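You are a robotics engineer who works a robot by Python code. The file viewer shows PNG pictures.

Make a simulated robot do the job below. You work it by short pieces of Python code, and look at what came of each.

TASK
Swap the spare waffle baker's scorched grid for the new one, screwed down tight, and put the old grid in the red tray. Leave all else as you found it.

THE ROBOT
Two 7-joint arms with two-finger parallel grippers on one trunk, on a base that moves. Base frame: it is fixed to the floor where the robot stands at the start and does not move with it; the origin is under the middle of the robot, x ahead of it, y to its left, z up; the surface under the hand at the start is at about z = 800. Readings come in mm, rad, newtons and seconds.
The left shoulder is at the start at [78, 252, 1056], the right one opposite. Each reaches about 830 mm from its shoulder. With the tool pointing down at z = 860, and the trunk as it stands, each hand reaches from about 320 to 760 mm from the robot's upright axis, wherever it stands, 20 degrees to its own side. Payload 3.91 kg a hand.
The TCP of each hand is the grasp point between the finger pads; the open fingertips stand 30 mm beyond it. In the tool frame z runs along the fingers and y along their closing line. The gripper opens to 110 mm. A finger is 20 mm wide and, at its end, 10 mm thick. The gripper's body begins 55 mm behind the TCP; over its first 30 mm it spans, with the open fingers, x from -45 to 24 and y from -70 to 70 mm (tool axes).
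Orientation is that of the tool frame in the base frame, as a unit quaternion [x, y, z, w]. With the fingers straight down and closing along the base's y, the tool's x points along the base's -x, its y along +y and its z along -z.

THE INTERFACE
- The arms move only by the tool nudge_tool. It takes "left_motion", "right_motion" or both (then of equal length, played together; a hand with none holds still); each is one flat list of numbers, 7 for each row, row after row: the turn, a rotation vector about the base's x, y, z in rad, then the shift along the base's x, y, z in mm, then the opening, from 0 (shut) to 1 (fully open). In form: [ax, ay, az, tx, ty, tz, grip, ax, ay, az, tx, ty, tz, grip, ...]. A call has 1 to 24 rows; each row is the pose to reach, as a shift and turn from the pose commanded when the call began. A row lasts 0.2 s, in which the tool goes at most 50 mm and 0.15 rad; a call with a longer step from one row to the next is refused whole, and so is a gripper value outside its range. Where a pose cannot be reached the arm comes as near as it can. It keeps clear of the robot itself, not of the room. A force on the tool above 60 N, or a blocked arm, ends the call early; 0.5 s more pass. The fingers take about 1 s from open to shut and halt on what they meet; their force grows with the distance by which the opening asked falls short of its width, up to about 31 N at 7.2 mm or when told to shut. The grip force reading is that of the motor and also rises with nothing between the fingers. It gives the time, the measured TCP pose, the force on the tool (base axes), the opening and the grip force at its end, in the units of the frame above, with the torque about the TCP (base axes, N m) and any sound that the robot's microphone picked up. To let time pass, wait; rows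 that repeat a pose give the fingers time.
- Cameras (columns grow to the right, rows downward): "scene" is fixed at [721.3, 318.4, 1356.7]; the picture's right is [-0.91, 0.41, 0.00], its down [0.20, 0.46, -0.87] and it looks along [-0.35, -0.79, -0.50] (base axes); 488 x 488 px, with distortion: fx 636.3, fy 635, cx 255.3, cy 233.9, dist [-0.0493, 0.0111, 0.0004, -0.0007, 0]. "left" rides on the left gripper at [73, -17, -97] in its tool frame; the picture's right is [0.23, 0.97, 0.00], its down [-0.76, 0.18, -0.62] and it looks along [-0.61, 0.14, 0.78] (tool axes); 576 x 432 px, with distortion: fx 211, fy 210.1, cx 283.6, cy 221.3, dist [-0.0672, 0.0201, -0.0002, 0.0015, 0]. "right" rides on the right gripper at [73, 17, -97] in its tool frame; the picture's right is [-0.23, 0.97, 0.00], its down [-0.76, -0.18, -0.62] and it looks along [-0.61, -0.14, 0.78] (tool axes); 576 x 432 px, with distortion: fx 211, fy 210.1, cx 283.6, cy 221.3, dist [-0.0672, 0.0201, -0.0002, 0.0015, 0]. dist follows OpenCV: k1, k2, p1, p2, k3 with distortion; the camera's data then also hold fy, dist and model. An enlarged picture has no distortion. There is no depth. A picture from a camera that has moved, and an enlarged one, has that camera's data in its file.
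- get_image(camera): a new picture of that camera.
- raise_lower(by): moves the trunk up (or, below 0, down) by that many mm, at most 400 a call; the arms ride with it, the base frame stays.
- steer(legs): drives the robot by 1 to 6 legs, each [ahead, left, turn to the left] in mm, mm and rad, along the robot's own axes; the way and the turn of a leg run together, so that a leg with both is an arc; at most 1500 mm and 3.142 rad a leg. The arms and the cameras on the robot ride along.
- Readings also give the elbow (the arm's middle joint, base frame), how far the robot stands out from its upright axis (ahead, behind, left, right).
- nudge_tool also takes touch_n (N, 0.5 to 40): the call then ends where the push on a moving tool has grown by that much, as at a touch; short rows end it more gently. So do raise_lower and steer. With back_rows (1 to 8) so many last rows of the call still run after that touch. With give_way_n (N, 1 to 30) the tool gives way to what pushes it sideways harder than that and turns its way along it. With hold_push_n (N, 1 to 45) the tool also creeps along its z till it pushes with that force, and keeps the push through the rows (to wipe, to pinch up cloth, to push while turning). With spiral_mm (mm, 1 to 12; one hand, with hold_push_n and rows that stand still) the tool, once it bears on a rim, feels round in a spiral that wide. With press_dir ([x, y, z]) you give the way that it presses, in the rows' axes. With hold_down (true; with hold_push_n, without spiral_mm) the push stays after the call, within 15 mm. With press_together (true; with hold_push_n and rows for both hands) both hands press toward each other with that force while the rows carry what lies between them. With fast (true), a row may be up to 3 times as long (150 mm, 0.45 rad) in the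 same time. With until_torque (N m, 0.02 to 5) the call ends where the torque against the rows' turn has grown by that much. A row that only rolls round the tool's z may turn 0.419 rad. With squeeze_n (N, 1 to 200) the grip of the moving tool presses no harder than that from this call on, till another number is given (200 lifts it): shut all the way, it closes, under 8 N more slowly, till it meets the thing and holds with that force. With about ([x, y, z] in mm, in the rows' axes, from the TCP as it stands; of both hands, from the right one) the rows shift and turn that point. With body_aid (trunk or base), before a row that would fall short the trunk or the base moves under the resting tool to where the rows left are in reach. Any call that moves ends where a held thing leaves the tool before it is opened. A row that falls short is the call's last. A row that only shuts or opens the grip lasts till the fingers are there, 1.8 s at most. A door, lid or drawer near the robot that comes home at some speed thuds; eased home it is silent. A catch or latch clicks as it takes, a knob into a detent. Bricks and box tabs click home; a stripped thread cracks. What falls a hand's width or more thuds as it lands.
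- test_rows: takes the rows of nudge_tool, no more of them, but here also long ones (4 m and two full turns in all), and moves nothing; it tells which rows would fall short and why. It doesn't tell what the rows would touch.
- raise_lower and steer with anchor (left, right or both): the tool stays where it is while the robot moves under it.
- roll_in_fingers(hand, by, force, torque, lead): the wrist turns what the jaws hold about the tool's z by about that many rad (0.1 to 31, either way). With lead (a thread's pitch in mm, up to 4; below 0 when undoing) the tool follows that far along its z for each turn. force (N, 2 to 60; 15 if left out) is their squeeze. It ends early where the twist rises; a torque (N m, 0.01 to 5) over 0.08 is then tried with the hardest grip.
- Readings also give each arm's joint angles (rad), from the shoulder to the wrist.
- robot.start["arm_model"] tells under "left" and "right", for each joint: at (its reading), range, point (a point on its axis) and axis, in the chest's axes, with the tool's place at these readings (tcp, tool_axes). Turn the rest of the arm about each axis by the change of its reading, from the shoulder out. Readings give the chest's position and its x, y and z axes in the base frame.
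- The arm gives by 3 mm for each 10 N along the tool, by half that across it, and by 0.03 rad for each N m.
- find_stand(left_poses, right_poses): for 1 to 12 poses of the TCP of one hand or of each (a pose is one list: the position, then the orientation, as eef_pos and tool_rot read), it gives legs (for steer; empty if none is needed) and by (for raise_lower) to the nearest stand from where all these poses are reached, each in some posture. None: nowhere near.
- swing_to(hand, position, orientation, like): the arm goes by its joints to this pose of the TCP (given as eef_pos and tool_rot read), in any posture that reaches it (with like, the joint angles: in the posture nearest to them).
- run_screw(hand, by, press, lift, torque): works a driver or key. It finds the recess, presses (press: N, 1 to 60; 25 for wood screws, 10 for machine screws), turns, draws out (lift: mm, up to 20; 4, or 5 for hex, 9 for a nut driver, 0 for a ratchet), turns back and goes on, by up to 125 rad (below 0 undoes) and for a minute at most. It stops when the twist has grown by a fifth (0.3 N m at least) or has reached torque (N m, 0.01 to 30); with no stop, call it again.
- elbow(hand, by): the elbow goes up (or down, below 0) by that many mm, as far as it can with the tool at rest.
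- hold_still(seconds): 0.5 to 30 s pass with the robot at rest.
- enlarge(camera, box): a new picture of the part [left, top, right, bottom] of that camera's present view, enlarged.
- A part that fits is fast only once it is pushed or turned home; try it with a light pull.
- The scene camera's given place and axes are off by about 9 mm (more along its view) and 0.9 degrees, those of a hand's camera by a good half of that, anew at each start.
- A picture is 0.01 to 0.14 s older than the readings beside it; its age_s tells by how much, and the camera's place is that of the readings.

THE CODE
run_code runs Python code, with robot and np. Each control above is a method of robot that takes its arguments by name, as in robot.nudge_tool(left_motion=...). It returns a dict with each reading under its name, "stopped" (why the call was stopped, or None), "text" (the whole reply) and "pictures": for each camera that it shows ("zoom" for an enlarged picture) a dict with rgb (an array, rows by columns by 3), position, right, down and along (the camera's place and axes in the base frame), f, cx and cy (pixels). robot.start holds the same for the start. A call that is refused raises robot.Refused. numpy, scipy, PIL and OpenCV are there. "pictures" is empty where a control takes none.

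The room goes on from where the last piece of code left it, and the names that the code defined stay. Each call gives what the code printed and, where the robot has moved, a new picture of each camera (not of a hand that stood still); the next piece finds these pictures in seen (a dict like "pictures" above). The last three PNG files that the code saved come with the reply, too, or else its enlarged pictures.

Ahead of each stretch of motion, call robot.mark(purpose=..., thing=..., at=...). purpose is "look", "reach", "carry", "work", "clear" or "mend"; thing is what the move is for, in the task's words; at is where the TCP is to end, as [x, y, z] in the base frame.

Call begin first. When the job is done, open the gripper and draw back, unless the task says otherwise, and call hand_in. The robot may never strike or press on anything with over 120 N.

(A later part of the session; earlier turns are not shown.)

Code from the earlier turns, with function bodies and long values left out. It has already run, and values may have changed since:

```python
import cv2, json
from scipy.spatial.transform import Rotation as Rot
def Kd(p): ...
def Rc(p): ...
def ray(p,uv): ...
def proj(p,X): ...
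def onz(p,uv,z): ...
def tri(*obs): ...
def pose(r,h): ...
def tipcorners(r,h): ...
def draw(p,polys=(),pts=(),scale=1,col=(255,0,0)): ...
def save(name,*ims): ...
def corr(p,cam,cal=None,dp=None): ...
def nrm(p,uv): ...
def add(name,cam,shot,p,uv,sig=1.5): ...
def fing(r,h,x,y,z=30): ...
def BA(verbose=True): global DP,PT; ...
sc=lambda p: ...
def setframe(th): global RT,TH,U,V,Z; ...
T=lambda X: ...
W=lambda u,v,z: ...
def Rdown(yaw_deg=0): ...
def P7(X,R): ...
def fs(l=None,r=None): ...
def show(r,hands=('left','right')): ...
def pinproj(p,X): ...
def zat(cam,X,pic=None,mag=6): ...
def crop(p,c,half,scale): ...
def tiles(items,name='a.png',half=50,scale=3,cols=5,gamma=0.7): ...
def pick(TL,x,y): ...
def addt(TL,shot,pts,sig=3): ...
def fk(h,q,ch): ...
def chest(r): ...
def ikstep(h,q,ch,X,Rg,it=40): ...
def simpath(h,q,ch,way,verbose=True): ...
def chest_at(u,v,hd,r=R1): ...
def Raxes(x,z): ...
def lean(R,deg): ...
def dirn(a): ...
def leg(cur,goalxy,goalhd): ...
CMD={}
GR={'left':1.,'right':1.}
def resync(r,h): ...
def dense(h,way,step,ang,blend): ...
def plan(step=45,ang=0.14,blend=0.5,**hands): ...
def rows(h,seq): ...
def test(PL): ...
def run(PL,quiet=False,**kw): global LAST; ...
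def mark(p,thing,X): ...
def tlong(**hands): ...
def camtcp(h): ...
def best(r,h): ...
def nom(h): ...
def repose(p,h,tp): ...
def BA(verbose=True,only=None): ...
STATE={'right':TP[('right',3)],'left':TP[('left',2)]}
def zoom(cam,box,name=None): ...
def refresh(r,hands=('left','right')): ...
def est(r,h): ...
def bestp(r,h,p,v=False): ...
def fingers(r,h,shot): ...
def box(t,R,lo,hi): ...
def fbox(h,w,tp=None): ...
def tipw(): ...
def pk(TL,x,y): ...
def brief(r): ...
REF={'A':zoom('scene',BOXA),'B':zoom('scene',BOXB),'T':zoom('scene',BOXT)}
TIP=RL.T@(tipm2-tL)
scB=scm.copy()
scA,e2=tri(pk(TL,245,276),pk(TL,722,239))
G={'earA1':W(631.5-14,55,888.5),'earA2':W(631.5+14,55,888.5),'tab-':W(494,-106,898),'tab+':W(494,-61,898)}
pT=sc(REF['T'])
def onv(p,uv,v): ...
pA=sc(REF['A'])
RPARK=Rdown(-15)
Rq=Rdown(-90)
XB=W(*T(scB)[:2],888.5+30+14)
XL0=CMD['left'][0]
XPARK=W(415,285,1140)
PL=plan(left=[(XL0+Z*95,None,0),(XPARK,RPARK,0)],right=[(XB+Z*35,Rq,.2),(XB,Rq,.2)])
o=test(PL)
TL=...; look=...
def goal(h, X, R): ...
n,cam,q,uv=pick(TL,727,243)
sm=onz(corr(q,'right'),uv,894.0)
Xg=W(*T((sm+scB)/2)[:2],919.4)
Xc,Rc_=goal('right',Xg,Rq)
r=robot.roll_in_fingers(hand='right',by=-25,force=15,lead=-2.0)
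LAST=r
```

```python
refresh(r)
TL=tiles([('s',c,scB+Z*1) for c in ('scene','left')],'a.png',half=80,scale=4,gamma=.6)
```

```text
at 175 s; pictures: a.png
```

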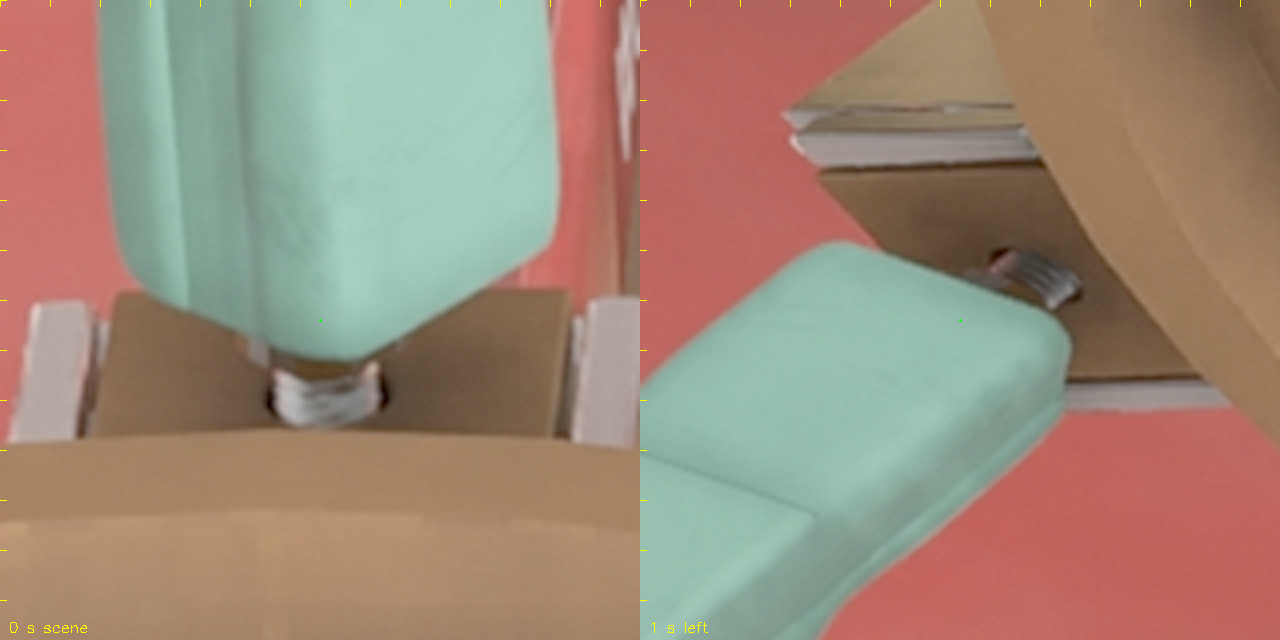

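```python
def rollrows(X,R,ang,g,stepmax=.41):
    n=int(np.ceil(abs(ang)/stepmax));return [(X,R@Rot.from_rotvec([0,0,ang*k/n]).as_matrix(),g) for k in range(1,n+1)]
def yaw(R): x=T(R[:,0]);return np.degrees(np.arctan2(-x[1],-x[0]))
y0=yaw(STATE['right'][1]);print(y0)
X1=Xg.copy();X1[2]=928.6;R1_=Rdown(y0)
X2=Xg.copy();X2[2]=921.3
seq=[(X1,R1_,.19)]+rollrows(X1,R1_,np.radians(y0+90),.19)+[(X2,Rq,.19)]
mark('mend','screw of the scorched grid',X2)
r=run({'right':seq})
look(scB+Z*5,name='a.png');TL=tiles([('s',c,scB+Z*1) for c in ('scene','right')],'b.png',half=80,scale=4,gamma=.6)
```

```text
51.49750489444134
right dev [-0.6  0.  -0.4] [ 0.11  0.08 -0.18]
t 177.7 stopped None
right uvz [ 630.6 -211.7  922.5] x [0.003 1.    0.003] z [-0.001  0.003 -1.   ] F [ 0.3  0.8 -0.2] M [-0.01  0.02  0.01] w 20.9 gf 0.1 
   q [1.496, 0.515, -1.278, 1.871, -1.915, 1.74, -0.141] elb [ 559. -510. 1071.]
at 178 s; pictures: scene, right, a.png, b.png
```

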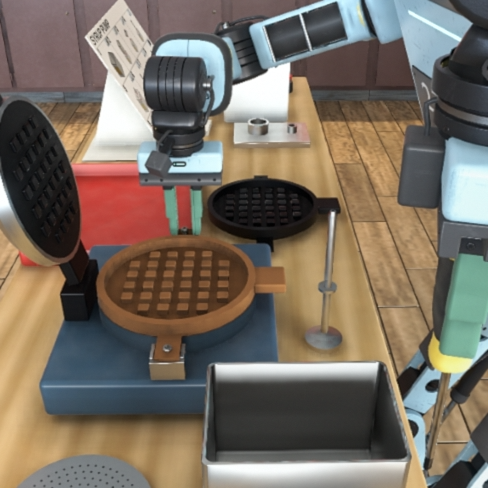

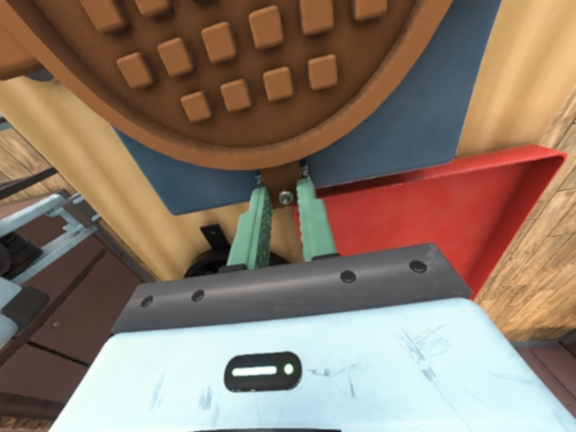

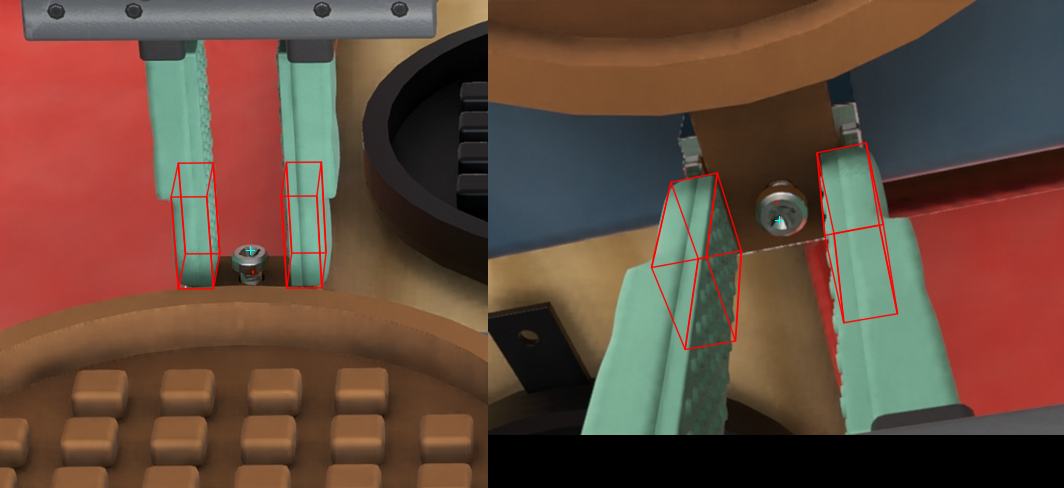

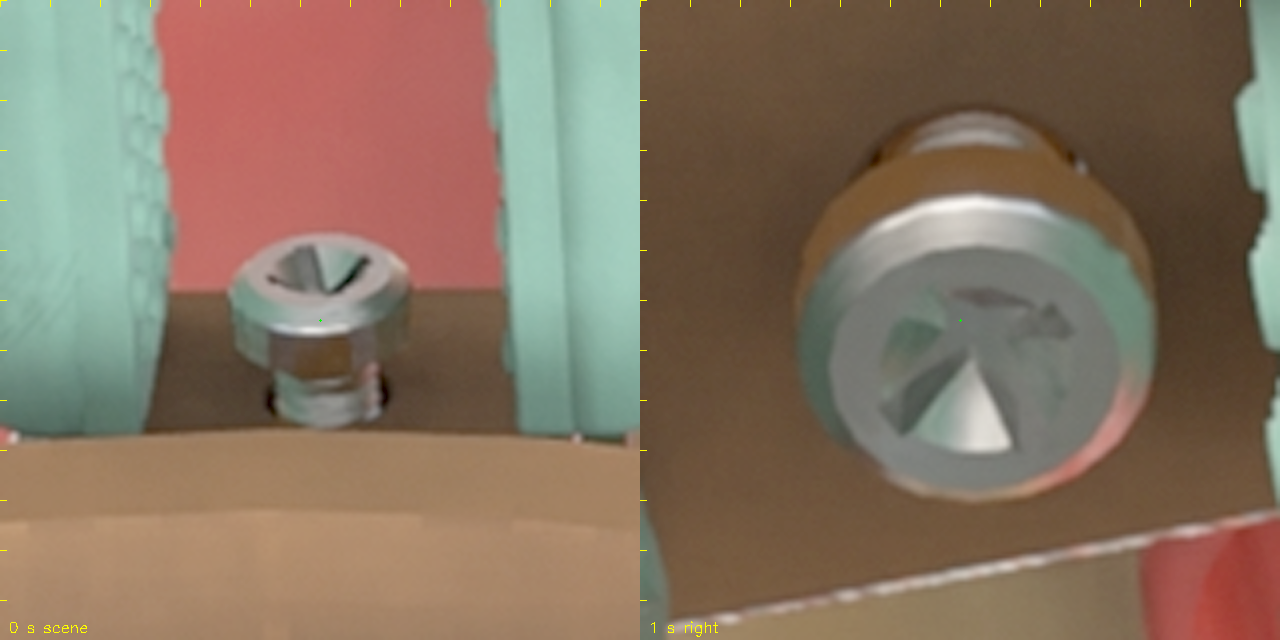

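```python
mark('work','screw of the scorched grid',X2+Z*4)
r=robot.roll_in_fingers(hand='right',by=-31,force=15,lead=-1.0);LAST=r;brief(r);show(r,('right',));resync(r,'right');refresh(r)
look(scB+Z*5,name='a.png');TL=tiles([('s',c,scB+Z*3) for c in ('scene','right','left')],'b.png',half=80,scale=3,gamma=.6)
```

```text
['t: 190.2', 'fingers rolled: -5.585', 'strokes: 3', 'stopped: it has come off its thread and is still held']
t 190.2 stopped it has come off its thread and is still held
right uvz [ 631.2 -212.4  926. ] x [-0.637 -0.771 -0.005] z [ 0.007  0.    -1.   ] F [-0.5 -0.7 -0.2] M [-0.    0.01  0.02] w 9.7 gf 16.3 
   q [1.677, 0.545, -1.485, 1.88, -1.799, 1.588, -2.543] elb [ 574. -517. 1118.]
at 190 s; pictures: scene, right, a.png, b.png
```

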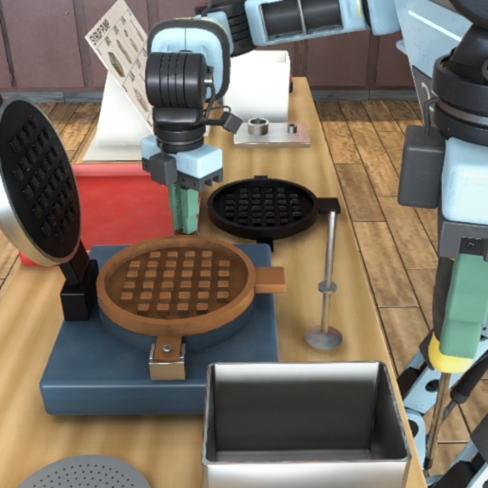

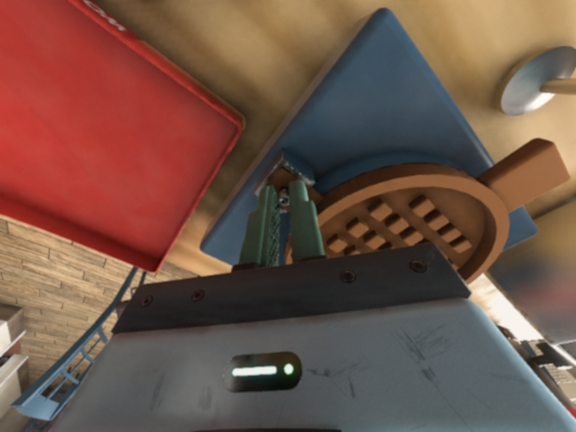

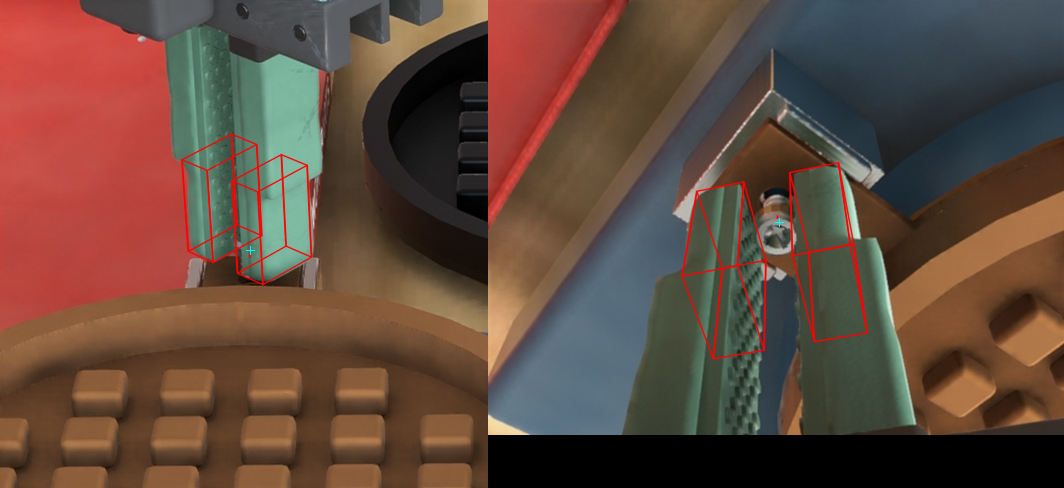

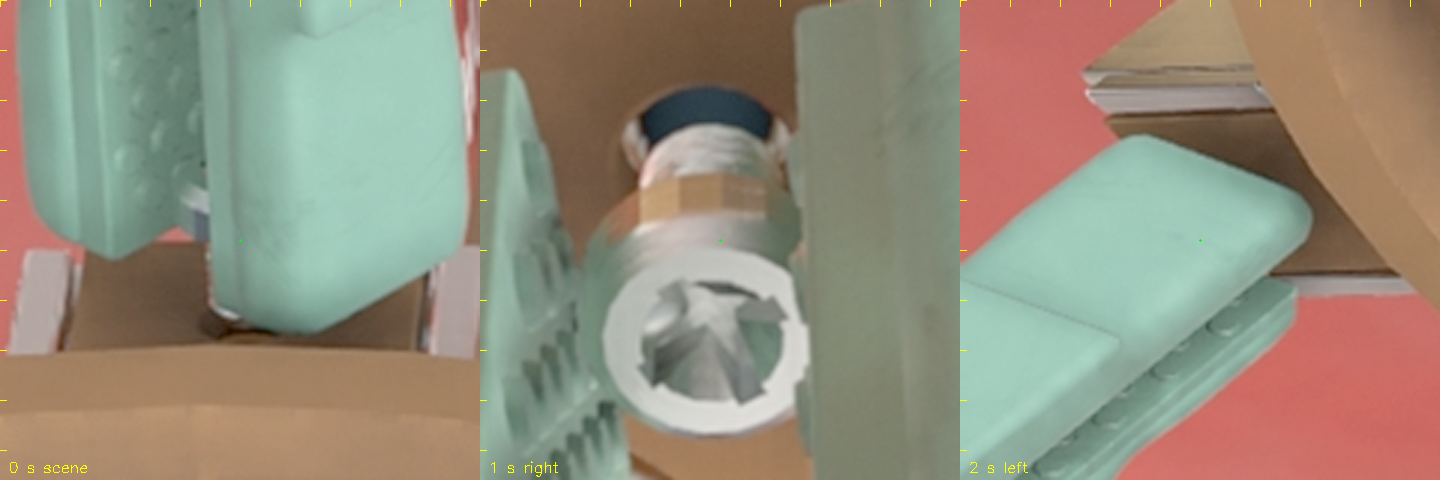

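```python
X0=CMD['right'][0];Xh1=PT['h1']+Z*(30+6+7)
PL=plan(right=[(X0+Z*45,None,0),(Xh1+Z*75,Rq,0),(Xh1,Rq,0)],blend=.4);o=test(PL)
print([T(X).round().tolist() for X,R,g in PL['right']])
if 'every row' in o['text']:
    mark('carry','first screw to the screw block',Xh1-Z*11);r=run(PL)
    look(PT['h1'],pts=[PT['h2']]);TL=tiles([('s',c,PT['h1']+Z*8) for c in ('scene','right')],'b.png',half=110,scale=3,gamma=.9)
```

```text
22 rows: every row is in reach
[[632.0, -213.0, 949.0], [632.0, -231.0, 969.0], [633.0, -266.0, 968.0], [634.0, -302.0, 966.0], [634.0, -338.0, 963.0], [635.0, -374.0, 961.0], [636.0, -410.0, 959.0], [637.0, -446.0, 957.0], [638.0, -482.0, 955.0], [638.0, -518.0, 952.0], [639.0, -554.0, 950.0], [640.0, -590.0, 948.0], [641.0, -625.0, 946.0], [641.0, -661.0, 944.0], [642.0, -697.0, 941.0], [643.0, -733.0, 939.0], [644.0, -769.0, 937.0], [644.0, -805.0, 935.0], [645.0, -840.0, 932.0], [646.0, -861.0, 912.0], [646.0, -862.0, 876.0], [646.0, -862.0, 856.0]]
right dev [0.2 1.4 1.5] [-0.11 -0.08  0.07]
t 195.1 stopped None
right uvz [ 646.6 -860.5  858.4] x [-0.001  1.    -0.001] z [ 0.002 -0.001 -1.   ] F [-0.2  0.4  0.6] M [-0.01  0.02  0.04] w 0.0 gf 24.3 
   q [1.417, 1.4, -1.454, 0.888, -1.382, 1.21, -1.965] elb [ 389. -720. 1150.]
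at 195 s; pictures: scene, right, a.png, b.png
```

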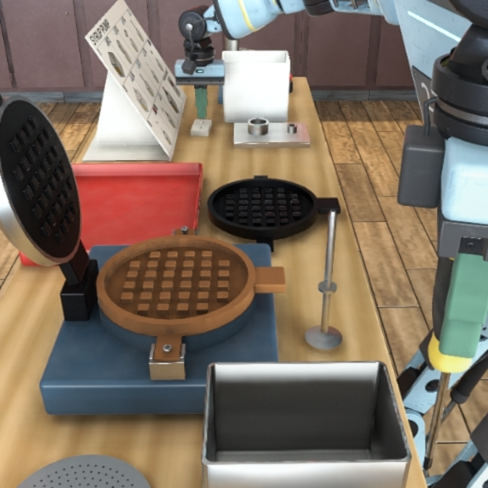

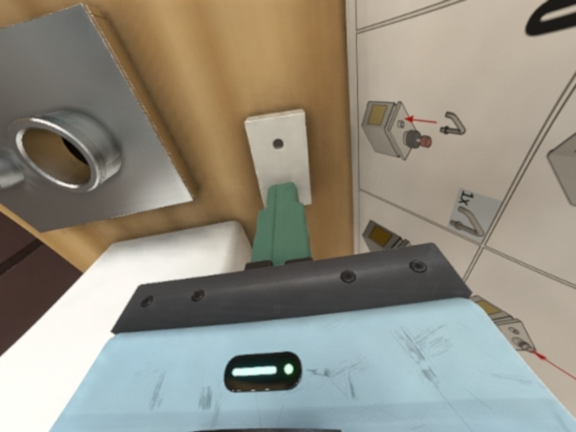

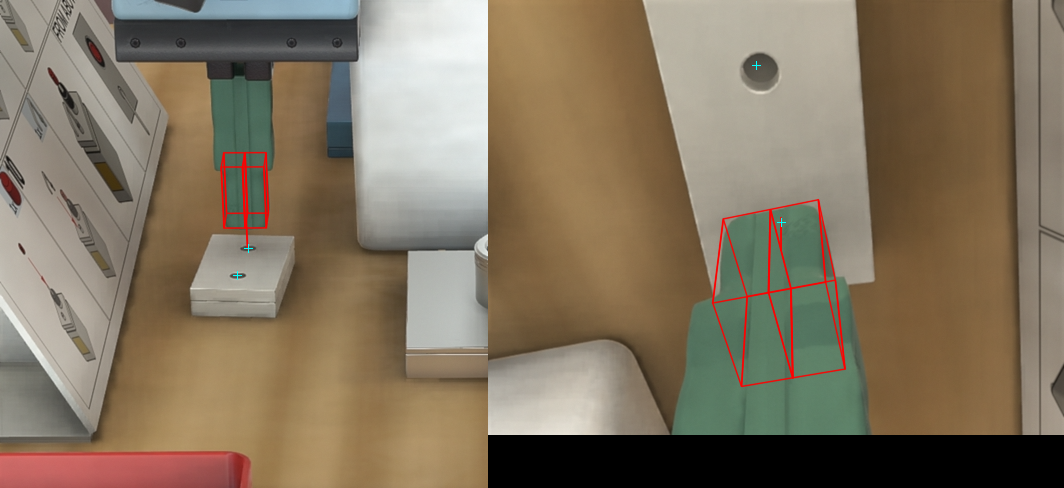

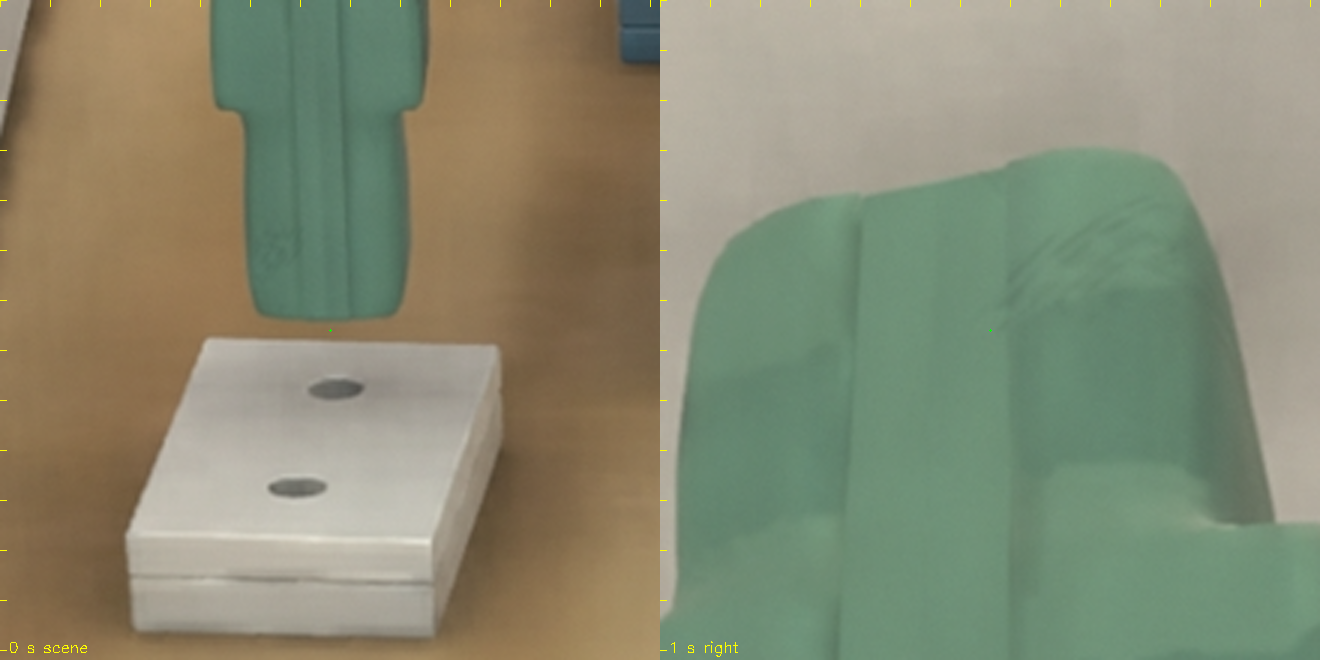

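```python
print(r['text']);refresh(r)
TLh=tiles([('h2','right',PT['h2'])],'c.png',half=50,scale=3,gamma=1)
TL=tiles([('s',c,scB+Z*1) for c in ('scene','left')],'a.png',half=80,scale=4,gamma=.6)
zoom('scene',[60,110,330,380],'b.png');
```

```text
t: 195.1
left_eef_pos: [493.0, 105.5, 1138.2]
left_tool_rot: [0.32, 0.947, 0.001, -0.004]
left_force: [-0.7, 0.2, -1.8]
left_ft_torque: [-0.03, 0.0, 0.01]
left_grip_width: 28.9
left_grip_force: 31.3
left_joint angles: [2.241, 1.546, -1.382, 2.222, 1.895, -1.958, 0.323]
left_elbow: [310.9, 320.3, 1209.0]
right_eef_pos: [269.9, -1042.0, 858.4]
right_tool_rot: [0.831, 0.557, 0.0, 0.001]
right_force: [0.0, 0.4, 0.6]
right_ft_torque: [0.0, 0.02, 0.04]
right_grip_width: 0.0
right_grip_force: 24.3
right_joint angles: [1.417, 1.4, -1.454, 0.888, -1.382, 1.21, -1.965]
right_elbow: [85.4, -813.8, 1149.7]
right joints allow a turn about the tool's z of: [4.887, -1.047]
trunk travel left (down, up): [-449.0, 66.0]
robot x, y, heading: [93.2, -228.5, -0.233]
stands out: [416.0, 280.0, 652.0, 802.0]
chest position: [126.1, -236.1, 1196.4]
chest axes: [[0.9086, -0.2172, -0.3568], [0.2325, 0.9726, 0.0], [0.347, -0.083, 0.9342]]
at 195 s; pictures: c.png, a.png, b.png
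```

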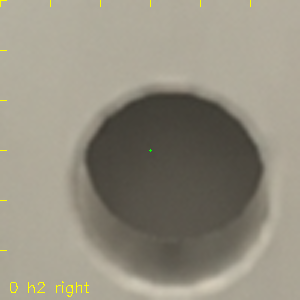

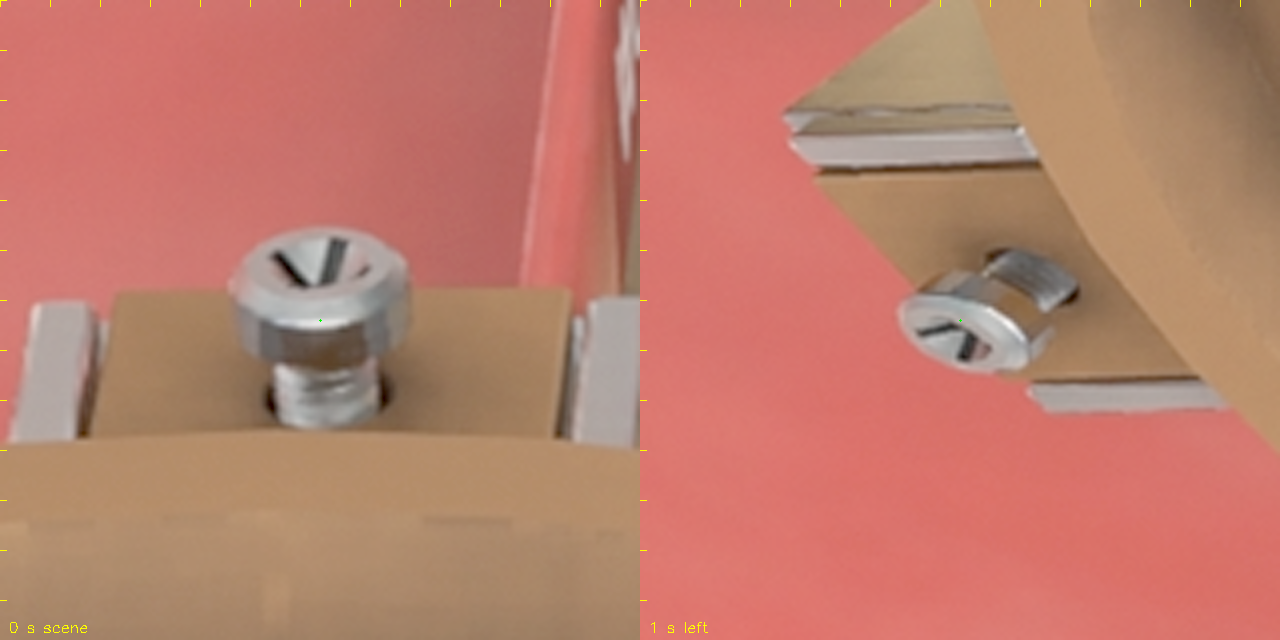

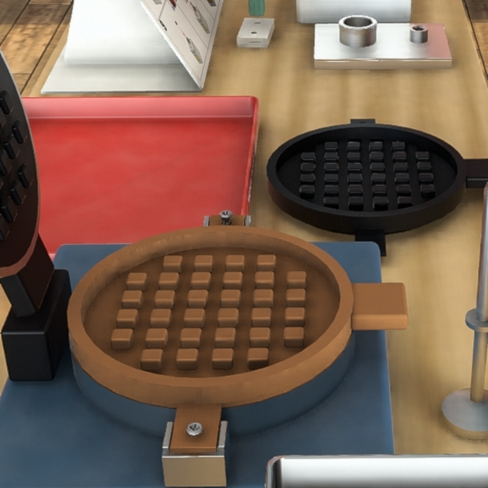

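```python
print([round(g,3) for X,R,g in PL['right']][:4])
addt(TLh,7,[(171,187,5)]);BA(only=('sA','sB','h1','h2'))
def resync(r,h):
    CMD[h]=est(r,h);GR[h]=0. if r[h+'_grip_force']>4 else r[h+'_grip_width']/110
Xg2=W(631.8,-211.4,922.0);Ra=Rdown(-115)
X0=CMD['right'][0]
PL=plan(right=[(X0+Z*70,None,.1),(Xg2+Z*45,Ra,.2),(Xg2,Ra,.2)],blend=.4);o=test(PL)
if 'every row' in o['text']:
    mark('mend','first screw',Xg2);r=run(PL)
    look(scB+Z*5)
```

```text
[0.094, 0.004, 0.0, 0.0]
scene [-0.577 -0.578 -0.359] [  1.986   6.68  -12.833] +- [0.06 0.06 0.12] [1.  1.  1.6]
left [ 0.803 -0.249  0.56 ] [ 0.401 -6.099  8.014] +- [0.11 0.09 0.07] [0.4 0.4 0.5]
right [ 0.112  0.191 -0.353] [-0.726 -0.877 -8.528] +- [0.1  0.07 0.07] [0.3 0.4 0.4]
big [('ownleft011', 'left', 'rigid', 2.0), ('ownleft0-11', 'left', 'rigid', 2.2)] rms 0.7820007763615816
h1 [ 645.8 -863.2  813. ] [0.6 1.4 1.3]
h2 [ 648.8 -827.9  812.6] [0.5 0.7 1.2]
sA [631.5  44.3 893. ] [0.5 0.5 0.6]
sB [ 631.8 -211.2  892.9] [0.4 0.4 0.5]
19 rows: every row is in reach
right dev [ 0.3 -1.2 -0.8] [ 0.09 -0.19  0.08]
t 199.2 stopped None
right uvz [ 632.7 -213.4  921.5] x [0.421 0.907 0.004] z [ 0.003  0.003 -1.   ] F [ 0.2 -0.   0.8] M [-0.02 -0.01  0.02] w 21.8 gf 0.1 
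   q [1.639, 0.543, -1.452, 1.873, -1.826, 1.609, 0.33] elb [ 571. -516. 1107.]
at 199 s; pictures: scene, right, a.png
```

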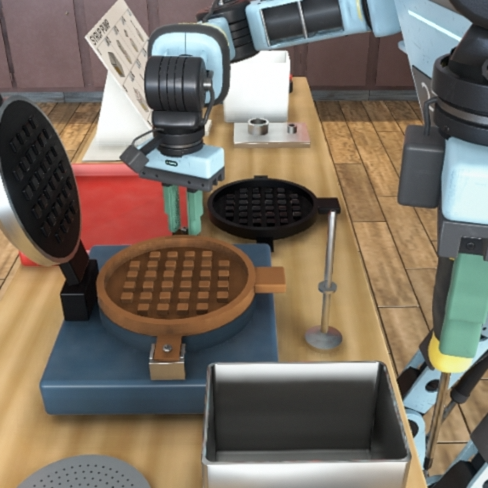

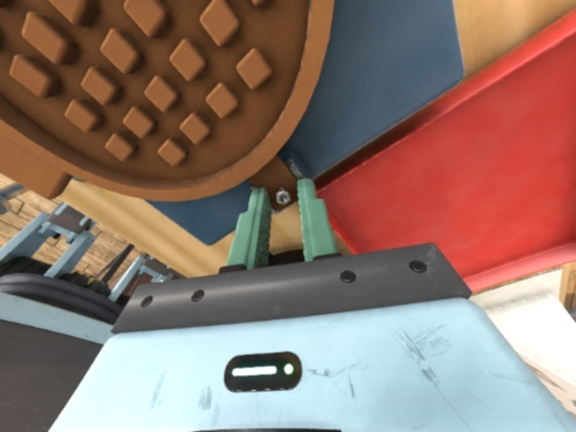

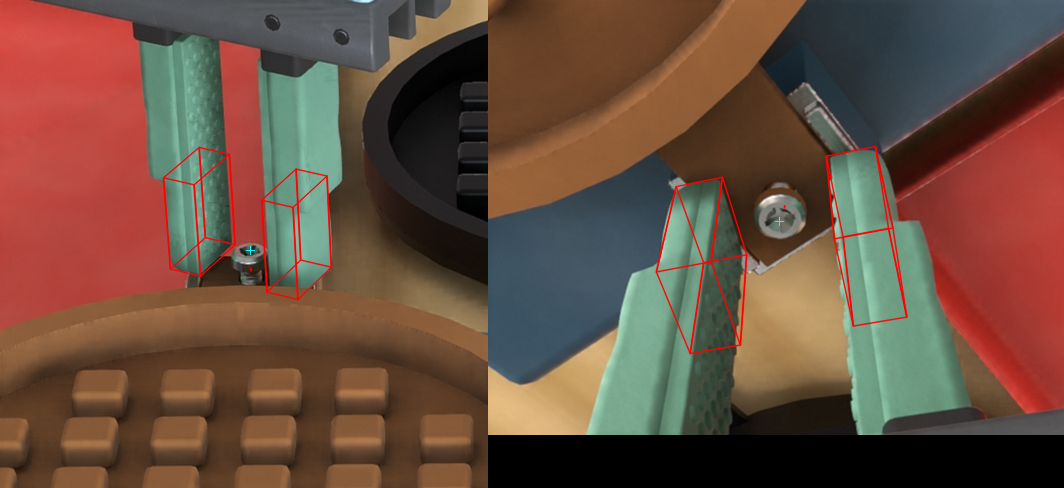

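```python
Xc=CMD['right'][0]+V*.8-U*.3+Z*.6
mark('mend','first screw',Xc+Z*12)
r=run({'right':[(Xc,Ra,.2),(Xc,Ra,0),(Xc,Rq,0),(Xc+Z*4,Rq,0),(Xc+Z*12,Rq,0)]},squeeze_n=20,touch_n=6);brief(r)
TL=tiles([('s',c,scB+Z*10) for c in ('scene','right')],'a.png',half=110,scale=3,gamma=.7)
```

```text
Traceback (most recent call last):
  File "code46", line 4, in <module>
    r=run({'right':[(Xc,Ra,.2),(Xc,Ra,0),(Xc,Rq,0),(Xc+Z*4,Rq,0),(Xc+Z*12,Rq,0)]},squeeze_n=20,touch_n=6);brief(r)
  File "code19", line 49, in run
    r=robot.nudge_tool(**{h+'_motion':rows(h,s[i:i+24]) for h,s in PL.items()},**kw);LAST=r;CUR.update(r['pictures'])
Refused: row 3 steps farther than a row can; nothing moved
at 199 s; pictures: scene
```

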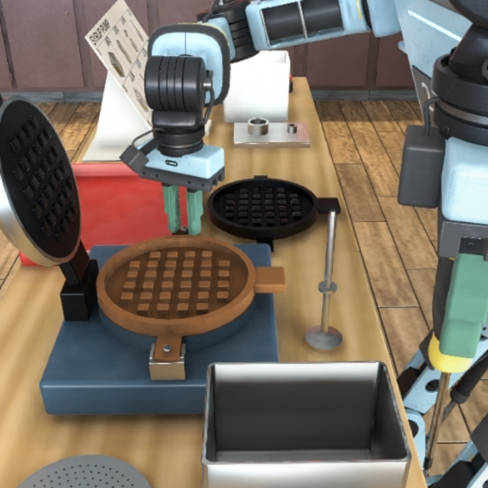

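```python
r=run({'right':[(Xc,Ra,.2),(Xc,Ra,0)]+rollrows(Xc,Ra,-np.radians(25),0)},squeeze_n=20)
r=run({'right':[(Xc+Z*4,Rq,0),(Xc+Z*12,Rq,0)]},touch_n=6);brief(r)
TL=tiles([('s',c,scB+Z*10) for c in ('scene','right','left')],'a.png',half=90,scale=3,gamma=.7)
```

```text
right dev [ 0.3 -1.5 -1. ] [-0.17 -0.31 -0.13]
t 200.8 stopped None
right uvz [ 631.3 -212.8  922.2] x [ 0.001  1.    -0.003] z [ 0.005 -0.003 -1.   ] F [ 2.4 -1.3  0.6] M [-0.05 -0.1  -0.08] w 9.5 gf 17.6 
   q [1.663, 0.541, -1.48, 1.874, -1.813, 1.593, -0.093] elb [ 571. -517. 1114.]
right dev [ -0.   -0.7 -12.8] [-0.09  0.09 -0.04]
!! ['t: 201.8', "right joints allow a turn about the tool's z of: [3.142, -2.793]", "stopped in row 2 (right hand): the force on the tool changed by as much as was asked; the commanded pose now lies on the row's line, as far along as the tool got"]
t 201.8 stopped stopped in row 2 (right hand): the force on the tool changed by as much as was asked; the commanded pose now lies on the row's line, as far along as the tool got
right uvz [ 631.5 -211.9  921.8] x [ 0.001  1.    -0.002] z [-0.001 -0.002 -1.   ] F [1.7 1.2 0.7] M [ 0.02 -0.1  -0.02] w 9.4 gf 19.1 
   q [1.662, 0.539, -1.477, 1.869, -1.806, 1.595, -0.099] elb [ 571. -516. 1113.]
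['t: 201.8', "right joints allow a turn about the tool's z of: [3.142, -2.793]", "stopped in row 2 (right hand): the force on the tool changed by as much as was asked; the commanded pose now lies on the row's line, as far along as the tool got"]
at 202 s; pictures: scene, right, a.png
```

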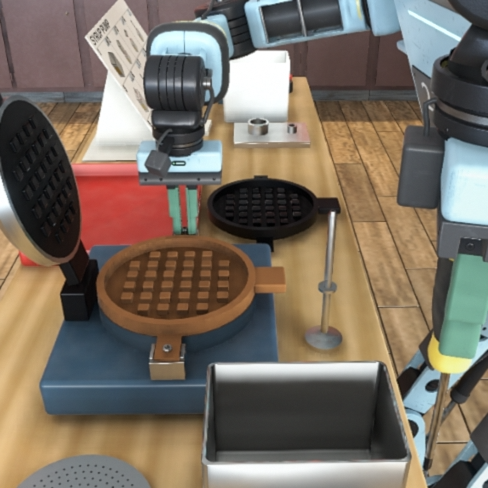

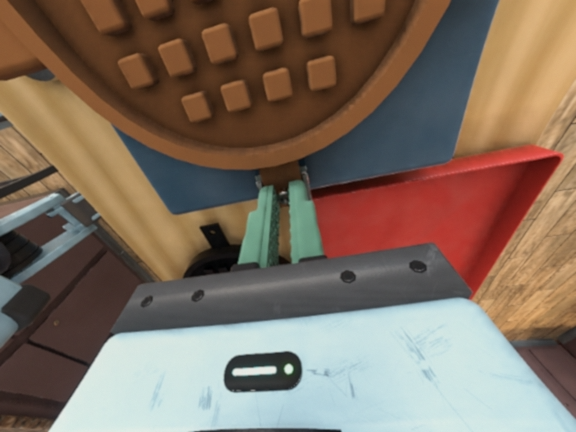

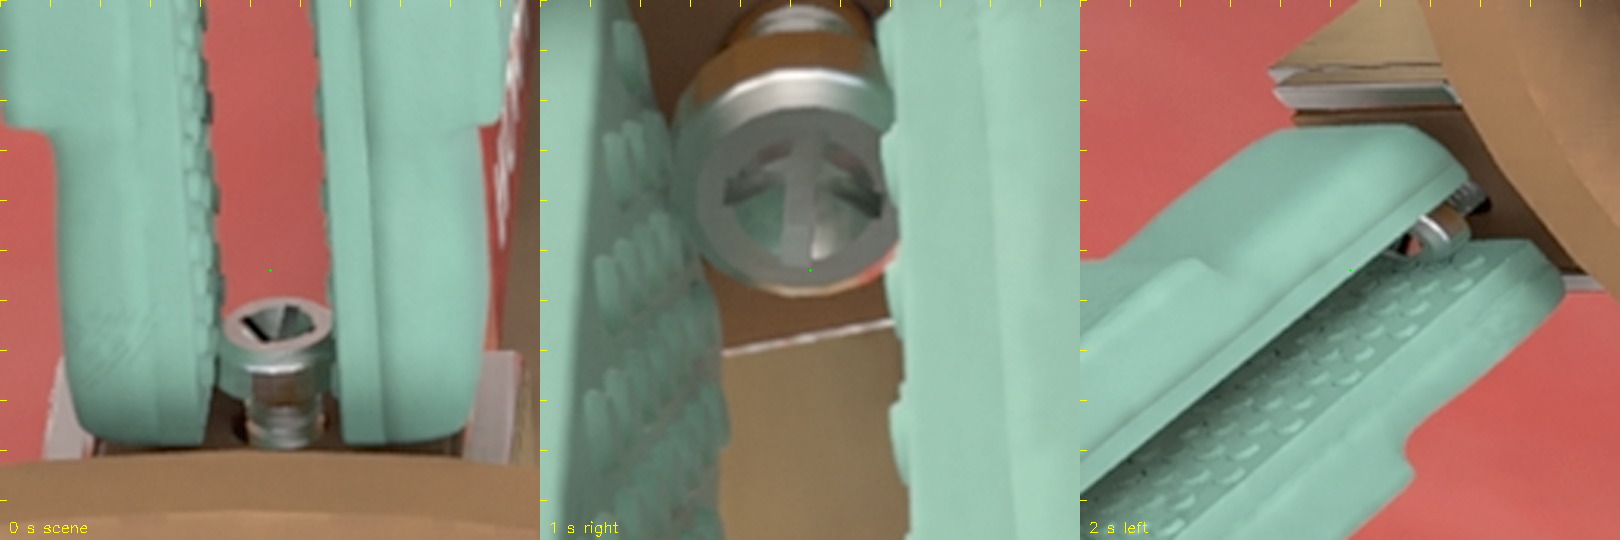

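```python
mark('mend','first screw',Xc+Z*4)
r=robot.roll_in_fingers(hand='right',by=-8,force=15,lead=-1.0);LAST=r;brief(r);show(r,('right',));resync(r,'right');refresh(r)
TL=tiles([('s',c,scB+Z*5) for c in ('scene','right','left')],'a.png',half=90,scale=3,gamma=.7)
```

```text
['t: 207.2', 'fingers rolled: -2.443', 'strokes: 2', 'stopped: it has come off its thread and is still held']
t 207.2 stopped it has come off its thread and is still held
right uvz [ 631.7 -210.3  926.8] x [-0.637 -0.771 -0.   ] z [ 0.005 -0.004 -1.   ] F [-0.3  0.4  0.2] M [-0.01 -0.03 -0.02] w 9.4 gf 18.5 
   q [1.773, 0.543, -1.6, 1.876, -1.74, 1.508, -2.524] elb [ 579. -515. 1141.]
at 207 s; pictures: scene, right, a.png
```

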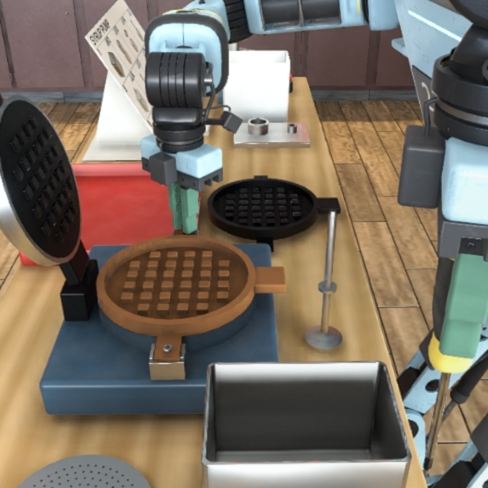

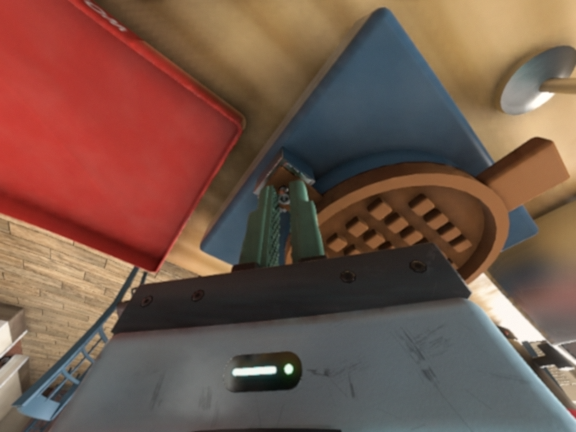

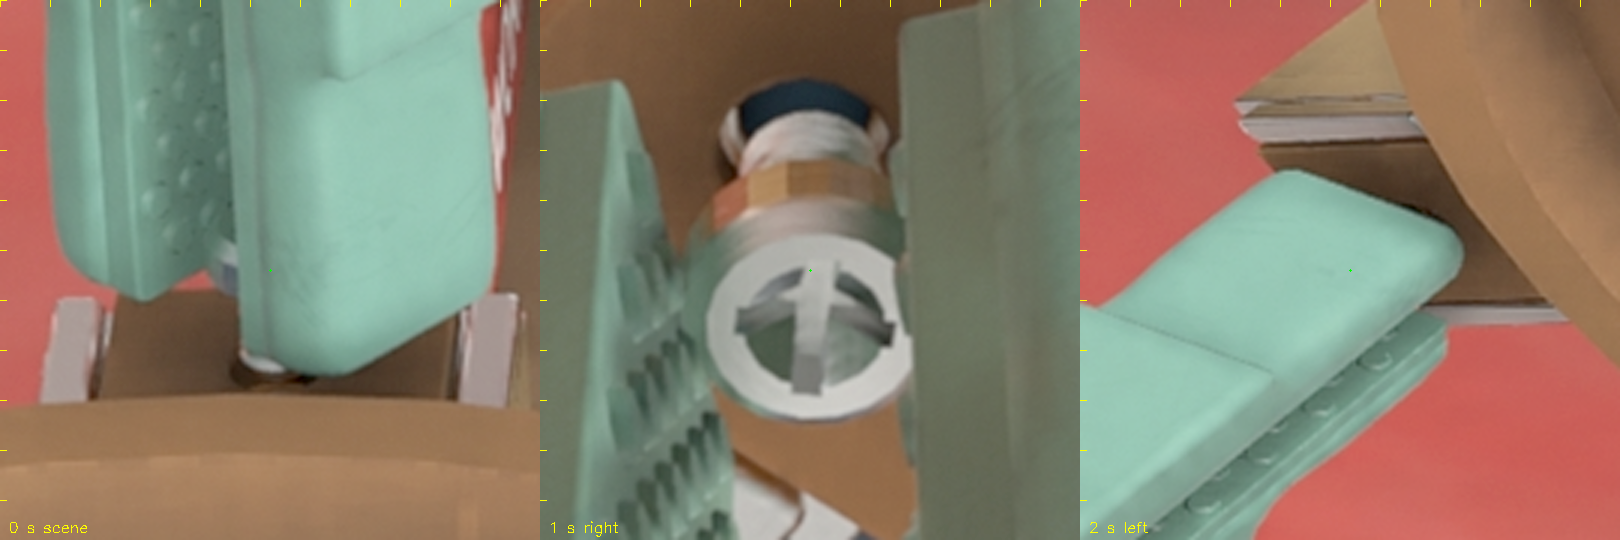

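```python
print(GR)
X0=CMD['right'][0];Xh1=PT['h1']+Z*(30+7.5+4)-V*1.0
mark('carry','first screw to the screw block',Xh1-Z*10)
r=run(plan(step=30,right=[(X0+Z*40,None,0)]))
assert r['right_grip_width']>8
PL=plan(right=[(Xh1+Z*70,Rq,0),(Xh1,Rq,0)],blend=.4);o=test(PL)
if 'every row' in o['text']:
    r=run(PL)
    look(PT['h1'],pts=[PT['h2']]);TL=tiles([('s',c,PT['h1']+Z*8) for c in ('scene','right')],'b.png',half=110,scale=3,gamma=.9)
```

```text
{'left': 0.0, 'right': 0.0}
right dev [ 0.2 -0.3  1.2] [ 0.02 -0.05 -0.05]
t 208.0 stopped None
right uvz [ 631.2 -211.9  967.9] x [-0.637 -0.771 -0.002] z [ 0.007 -0.002 -1.   ] F [-0.7  0.3  0. ] M [ 0.   -0.03 -0.01] w 9.4 gf 18.6 
   q [1.834, 0.55, -1.55, 1.897, -1.667, 1.571, -2.517] elb [ 577. -516. 1159.]
21 rows: every row is in reach
right dev [ 1.5 -0.4  1.5] [-0.17  0.08  0.25]
t 212.7 stopped None
right uvz [ 647.7 -864.7  856.1] x [-0.004  1.    -0.004] z [-0.001 -0.004 -1.   ] F [-0.2  0.2  0. ] M [ 0.   -0.01 -0.01] w 9.4 gf 18.9 
   q [1.55, 1.379, -1.641, 0.848, -1.321, 1.19, -1.995] elb [ 398. -719. 1154.]
at 213 s; pictures: scene, right, a.png, b.png
```

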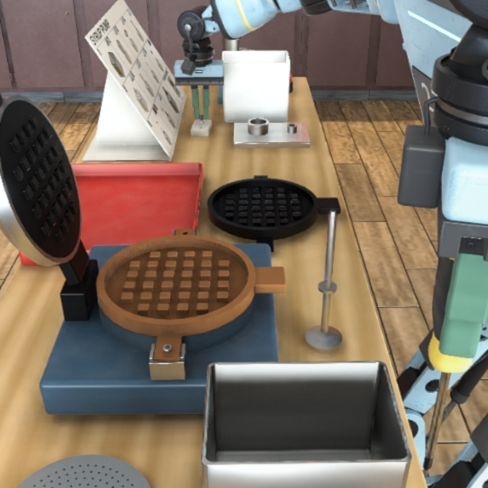

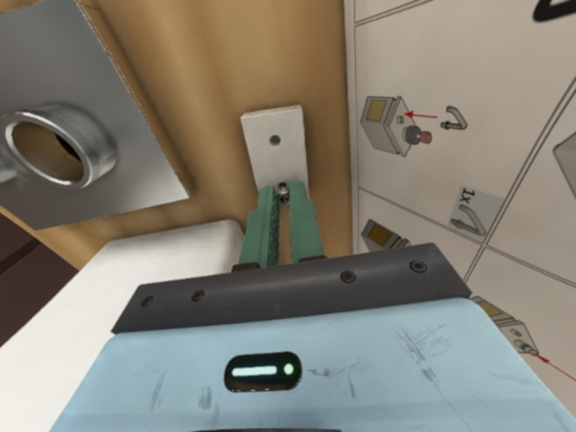

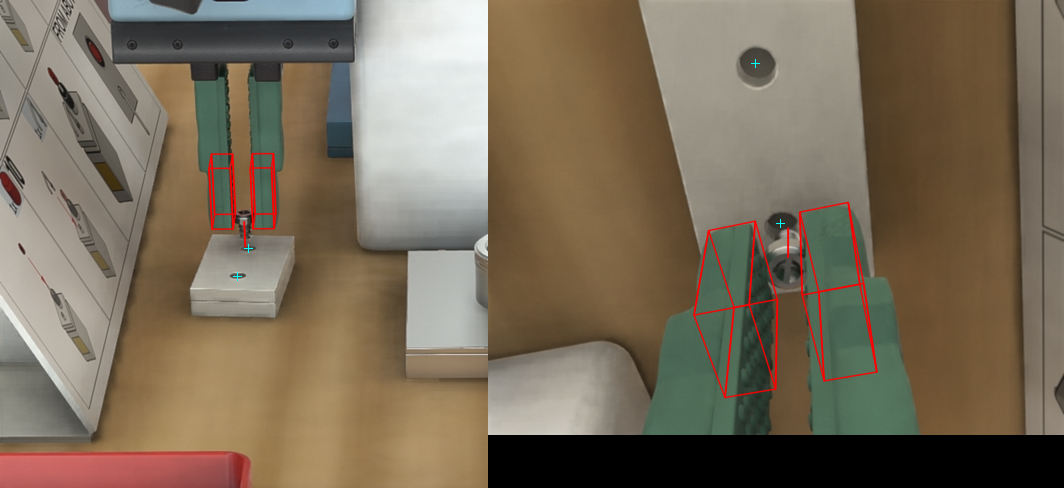

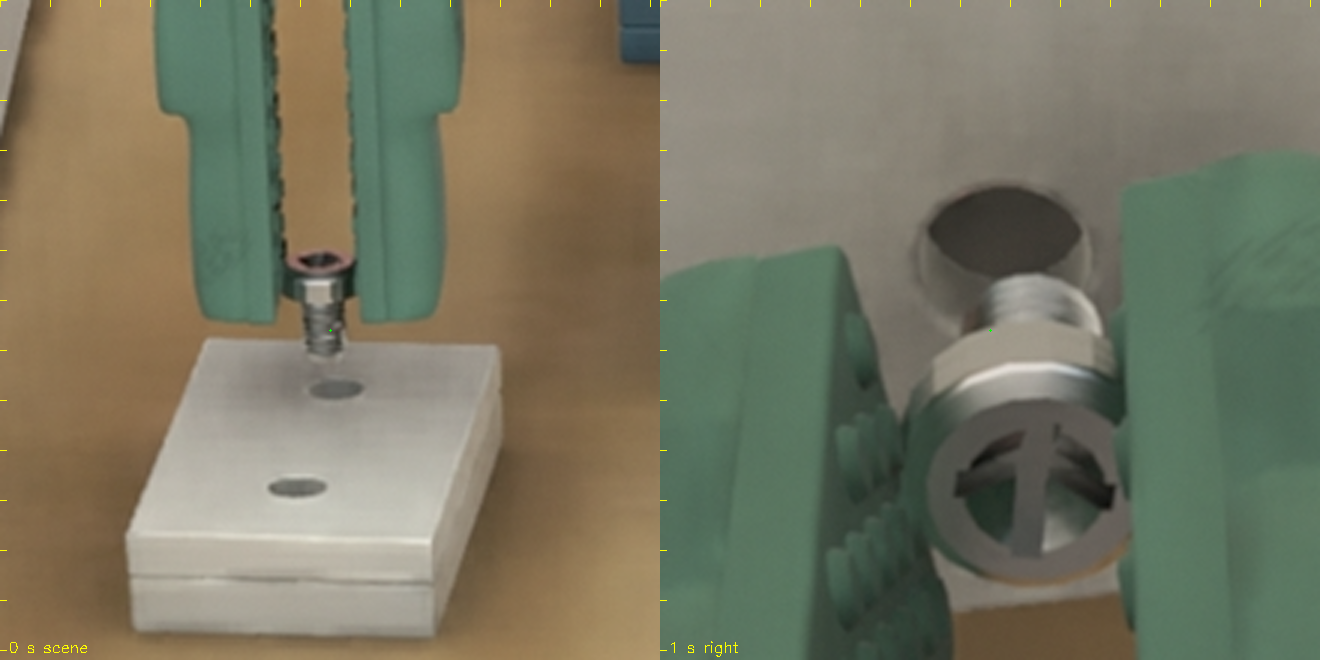

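```python
hole,e1=tri(pk(TL,336,388),pk(TL,1005,263));end,e2=tri(pk(TL,325,354),pk(TL,1033,335));head,e3=tri(pk(TL,319,262),pk(TL,1034,489))
tR,RR=STATE['right'];print(T(hole),T(end),T(head),e1,e2,e3,T(hole-end),RR.T@(end-tR),RR.T@(head-tR))
n,cam,q,uv=pick(TL,1005,263);add('h1','right',8,q,uv,6)
```

```text
[ 645.931 -864.806  812.491] [ 647.094 -866.08   816.845] [ 647.272 -865.626  829.87 ] [0.1, 0.1] [0.0, 0.0] [0.1, 0.1] [-1.163  1.274 -4.354] [-1.305 -0.213 39.116] [-0.89  -0.051 26.09 ]
at 213 s; pictures: none, as the robot has not moved
```

```python
dl=hole-end;X1=CMD['right'][0]+np.array([dl[0],dl[1],-2.5]);Rn=CMD['right'][1];z0=STATE['right'][0][2]
r=run({'right':[(X1,Rn,0),(X1-Z*3,Rn,0),(X1-Z*5.5,Rn,0),(X1-Z*7,Rn,0),(X1-Z*8.3,Rn,0)]},touch_n=3)
print(STATE['right'][0][2]-z0)
TL=tiles([('s',c,PT['h1']+Z*8) for c in ('scene','right')],'b.png',half=110,scale=3,gamma=.9)
```

```text
right dev [-0.2  0.5  2.5] [-0.2  0.1  0.2]
t 214.0 stopped None
right uvz [ 644.6 -862.7  846.9] x [-0.004  1.    -0.004] z [-0.001 -0.004 -1.   ] F [-0.7 -0.8  1.4] M [-0.03 -0.02  0.03] w 9.4 gf 18.6 
   q [1.522, 1.375, -1.644, 0.848, -1.302, 1.164, -1.998] elb [ 397. -718. 1152.]
-9.779160572443743
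at 214 s; pictures: scene, right, b.png
```

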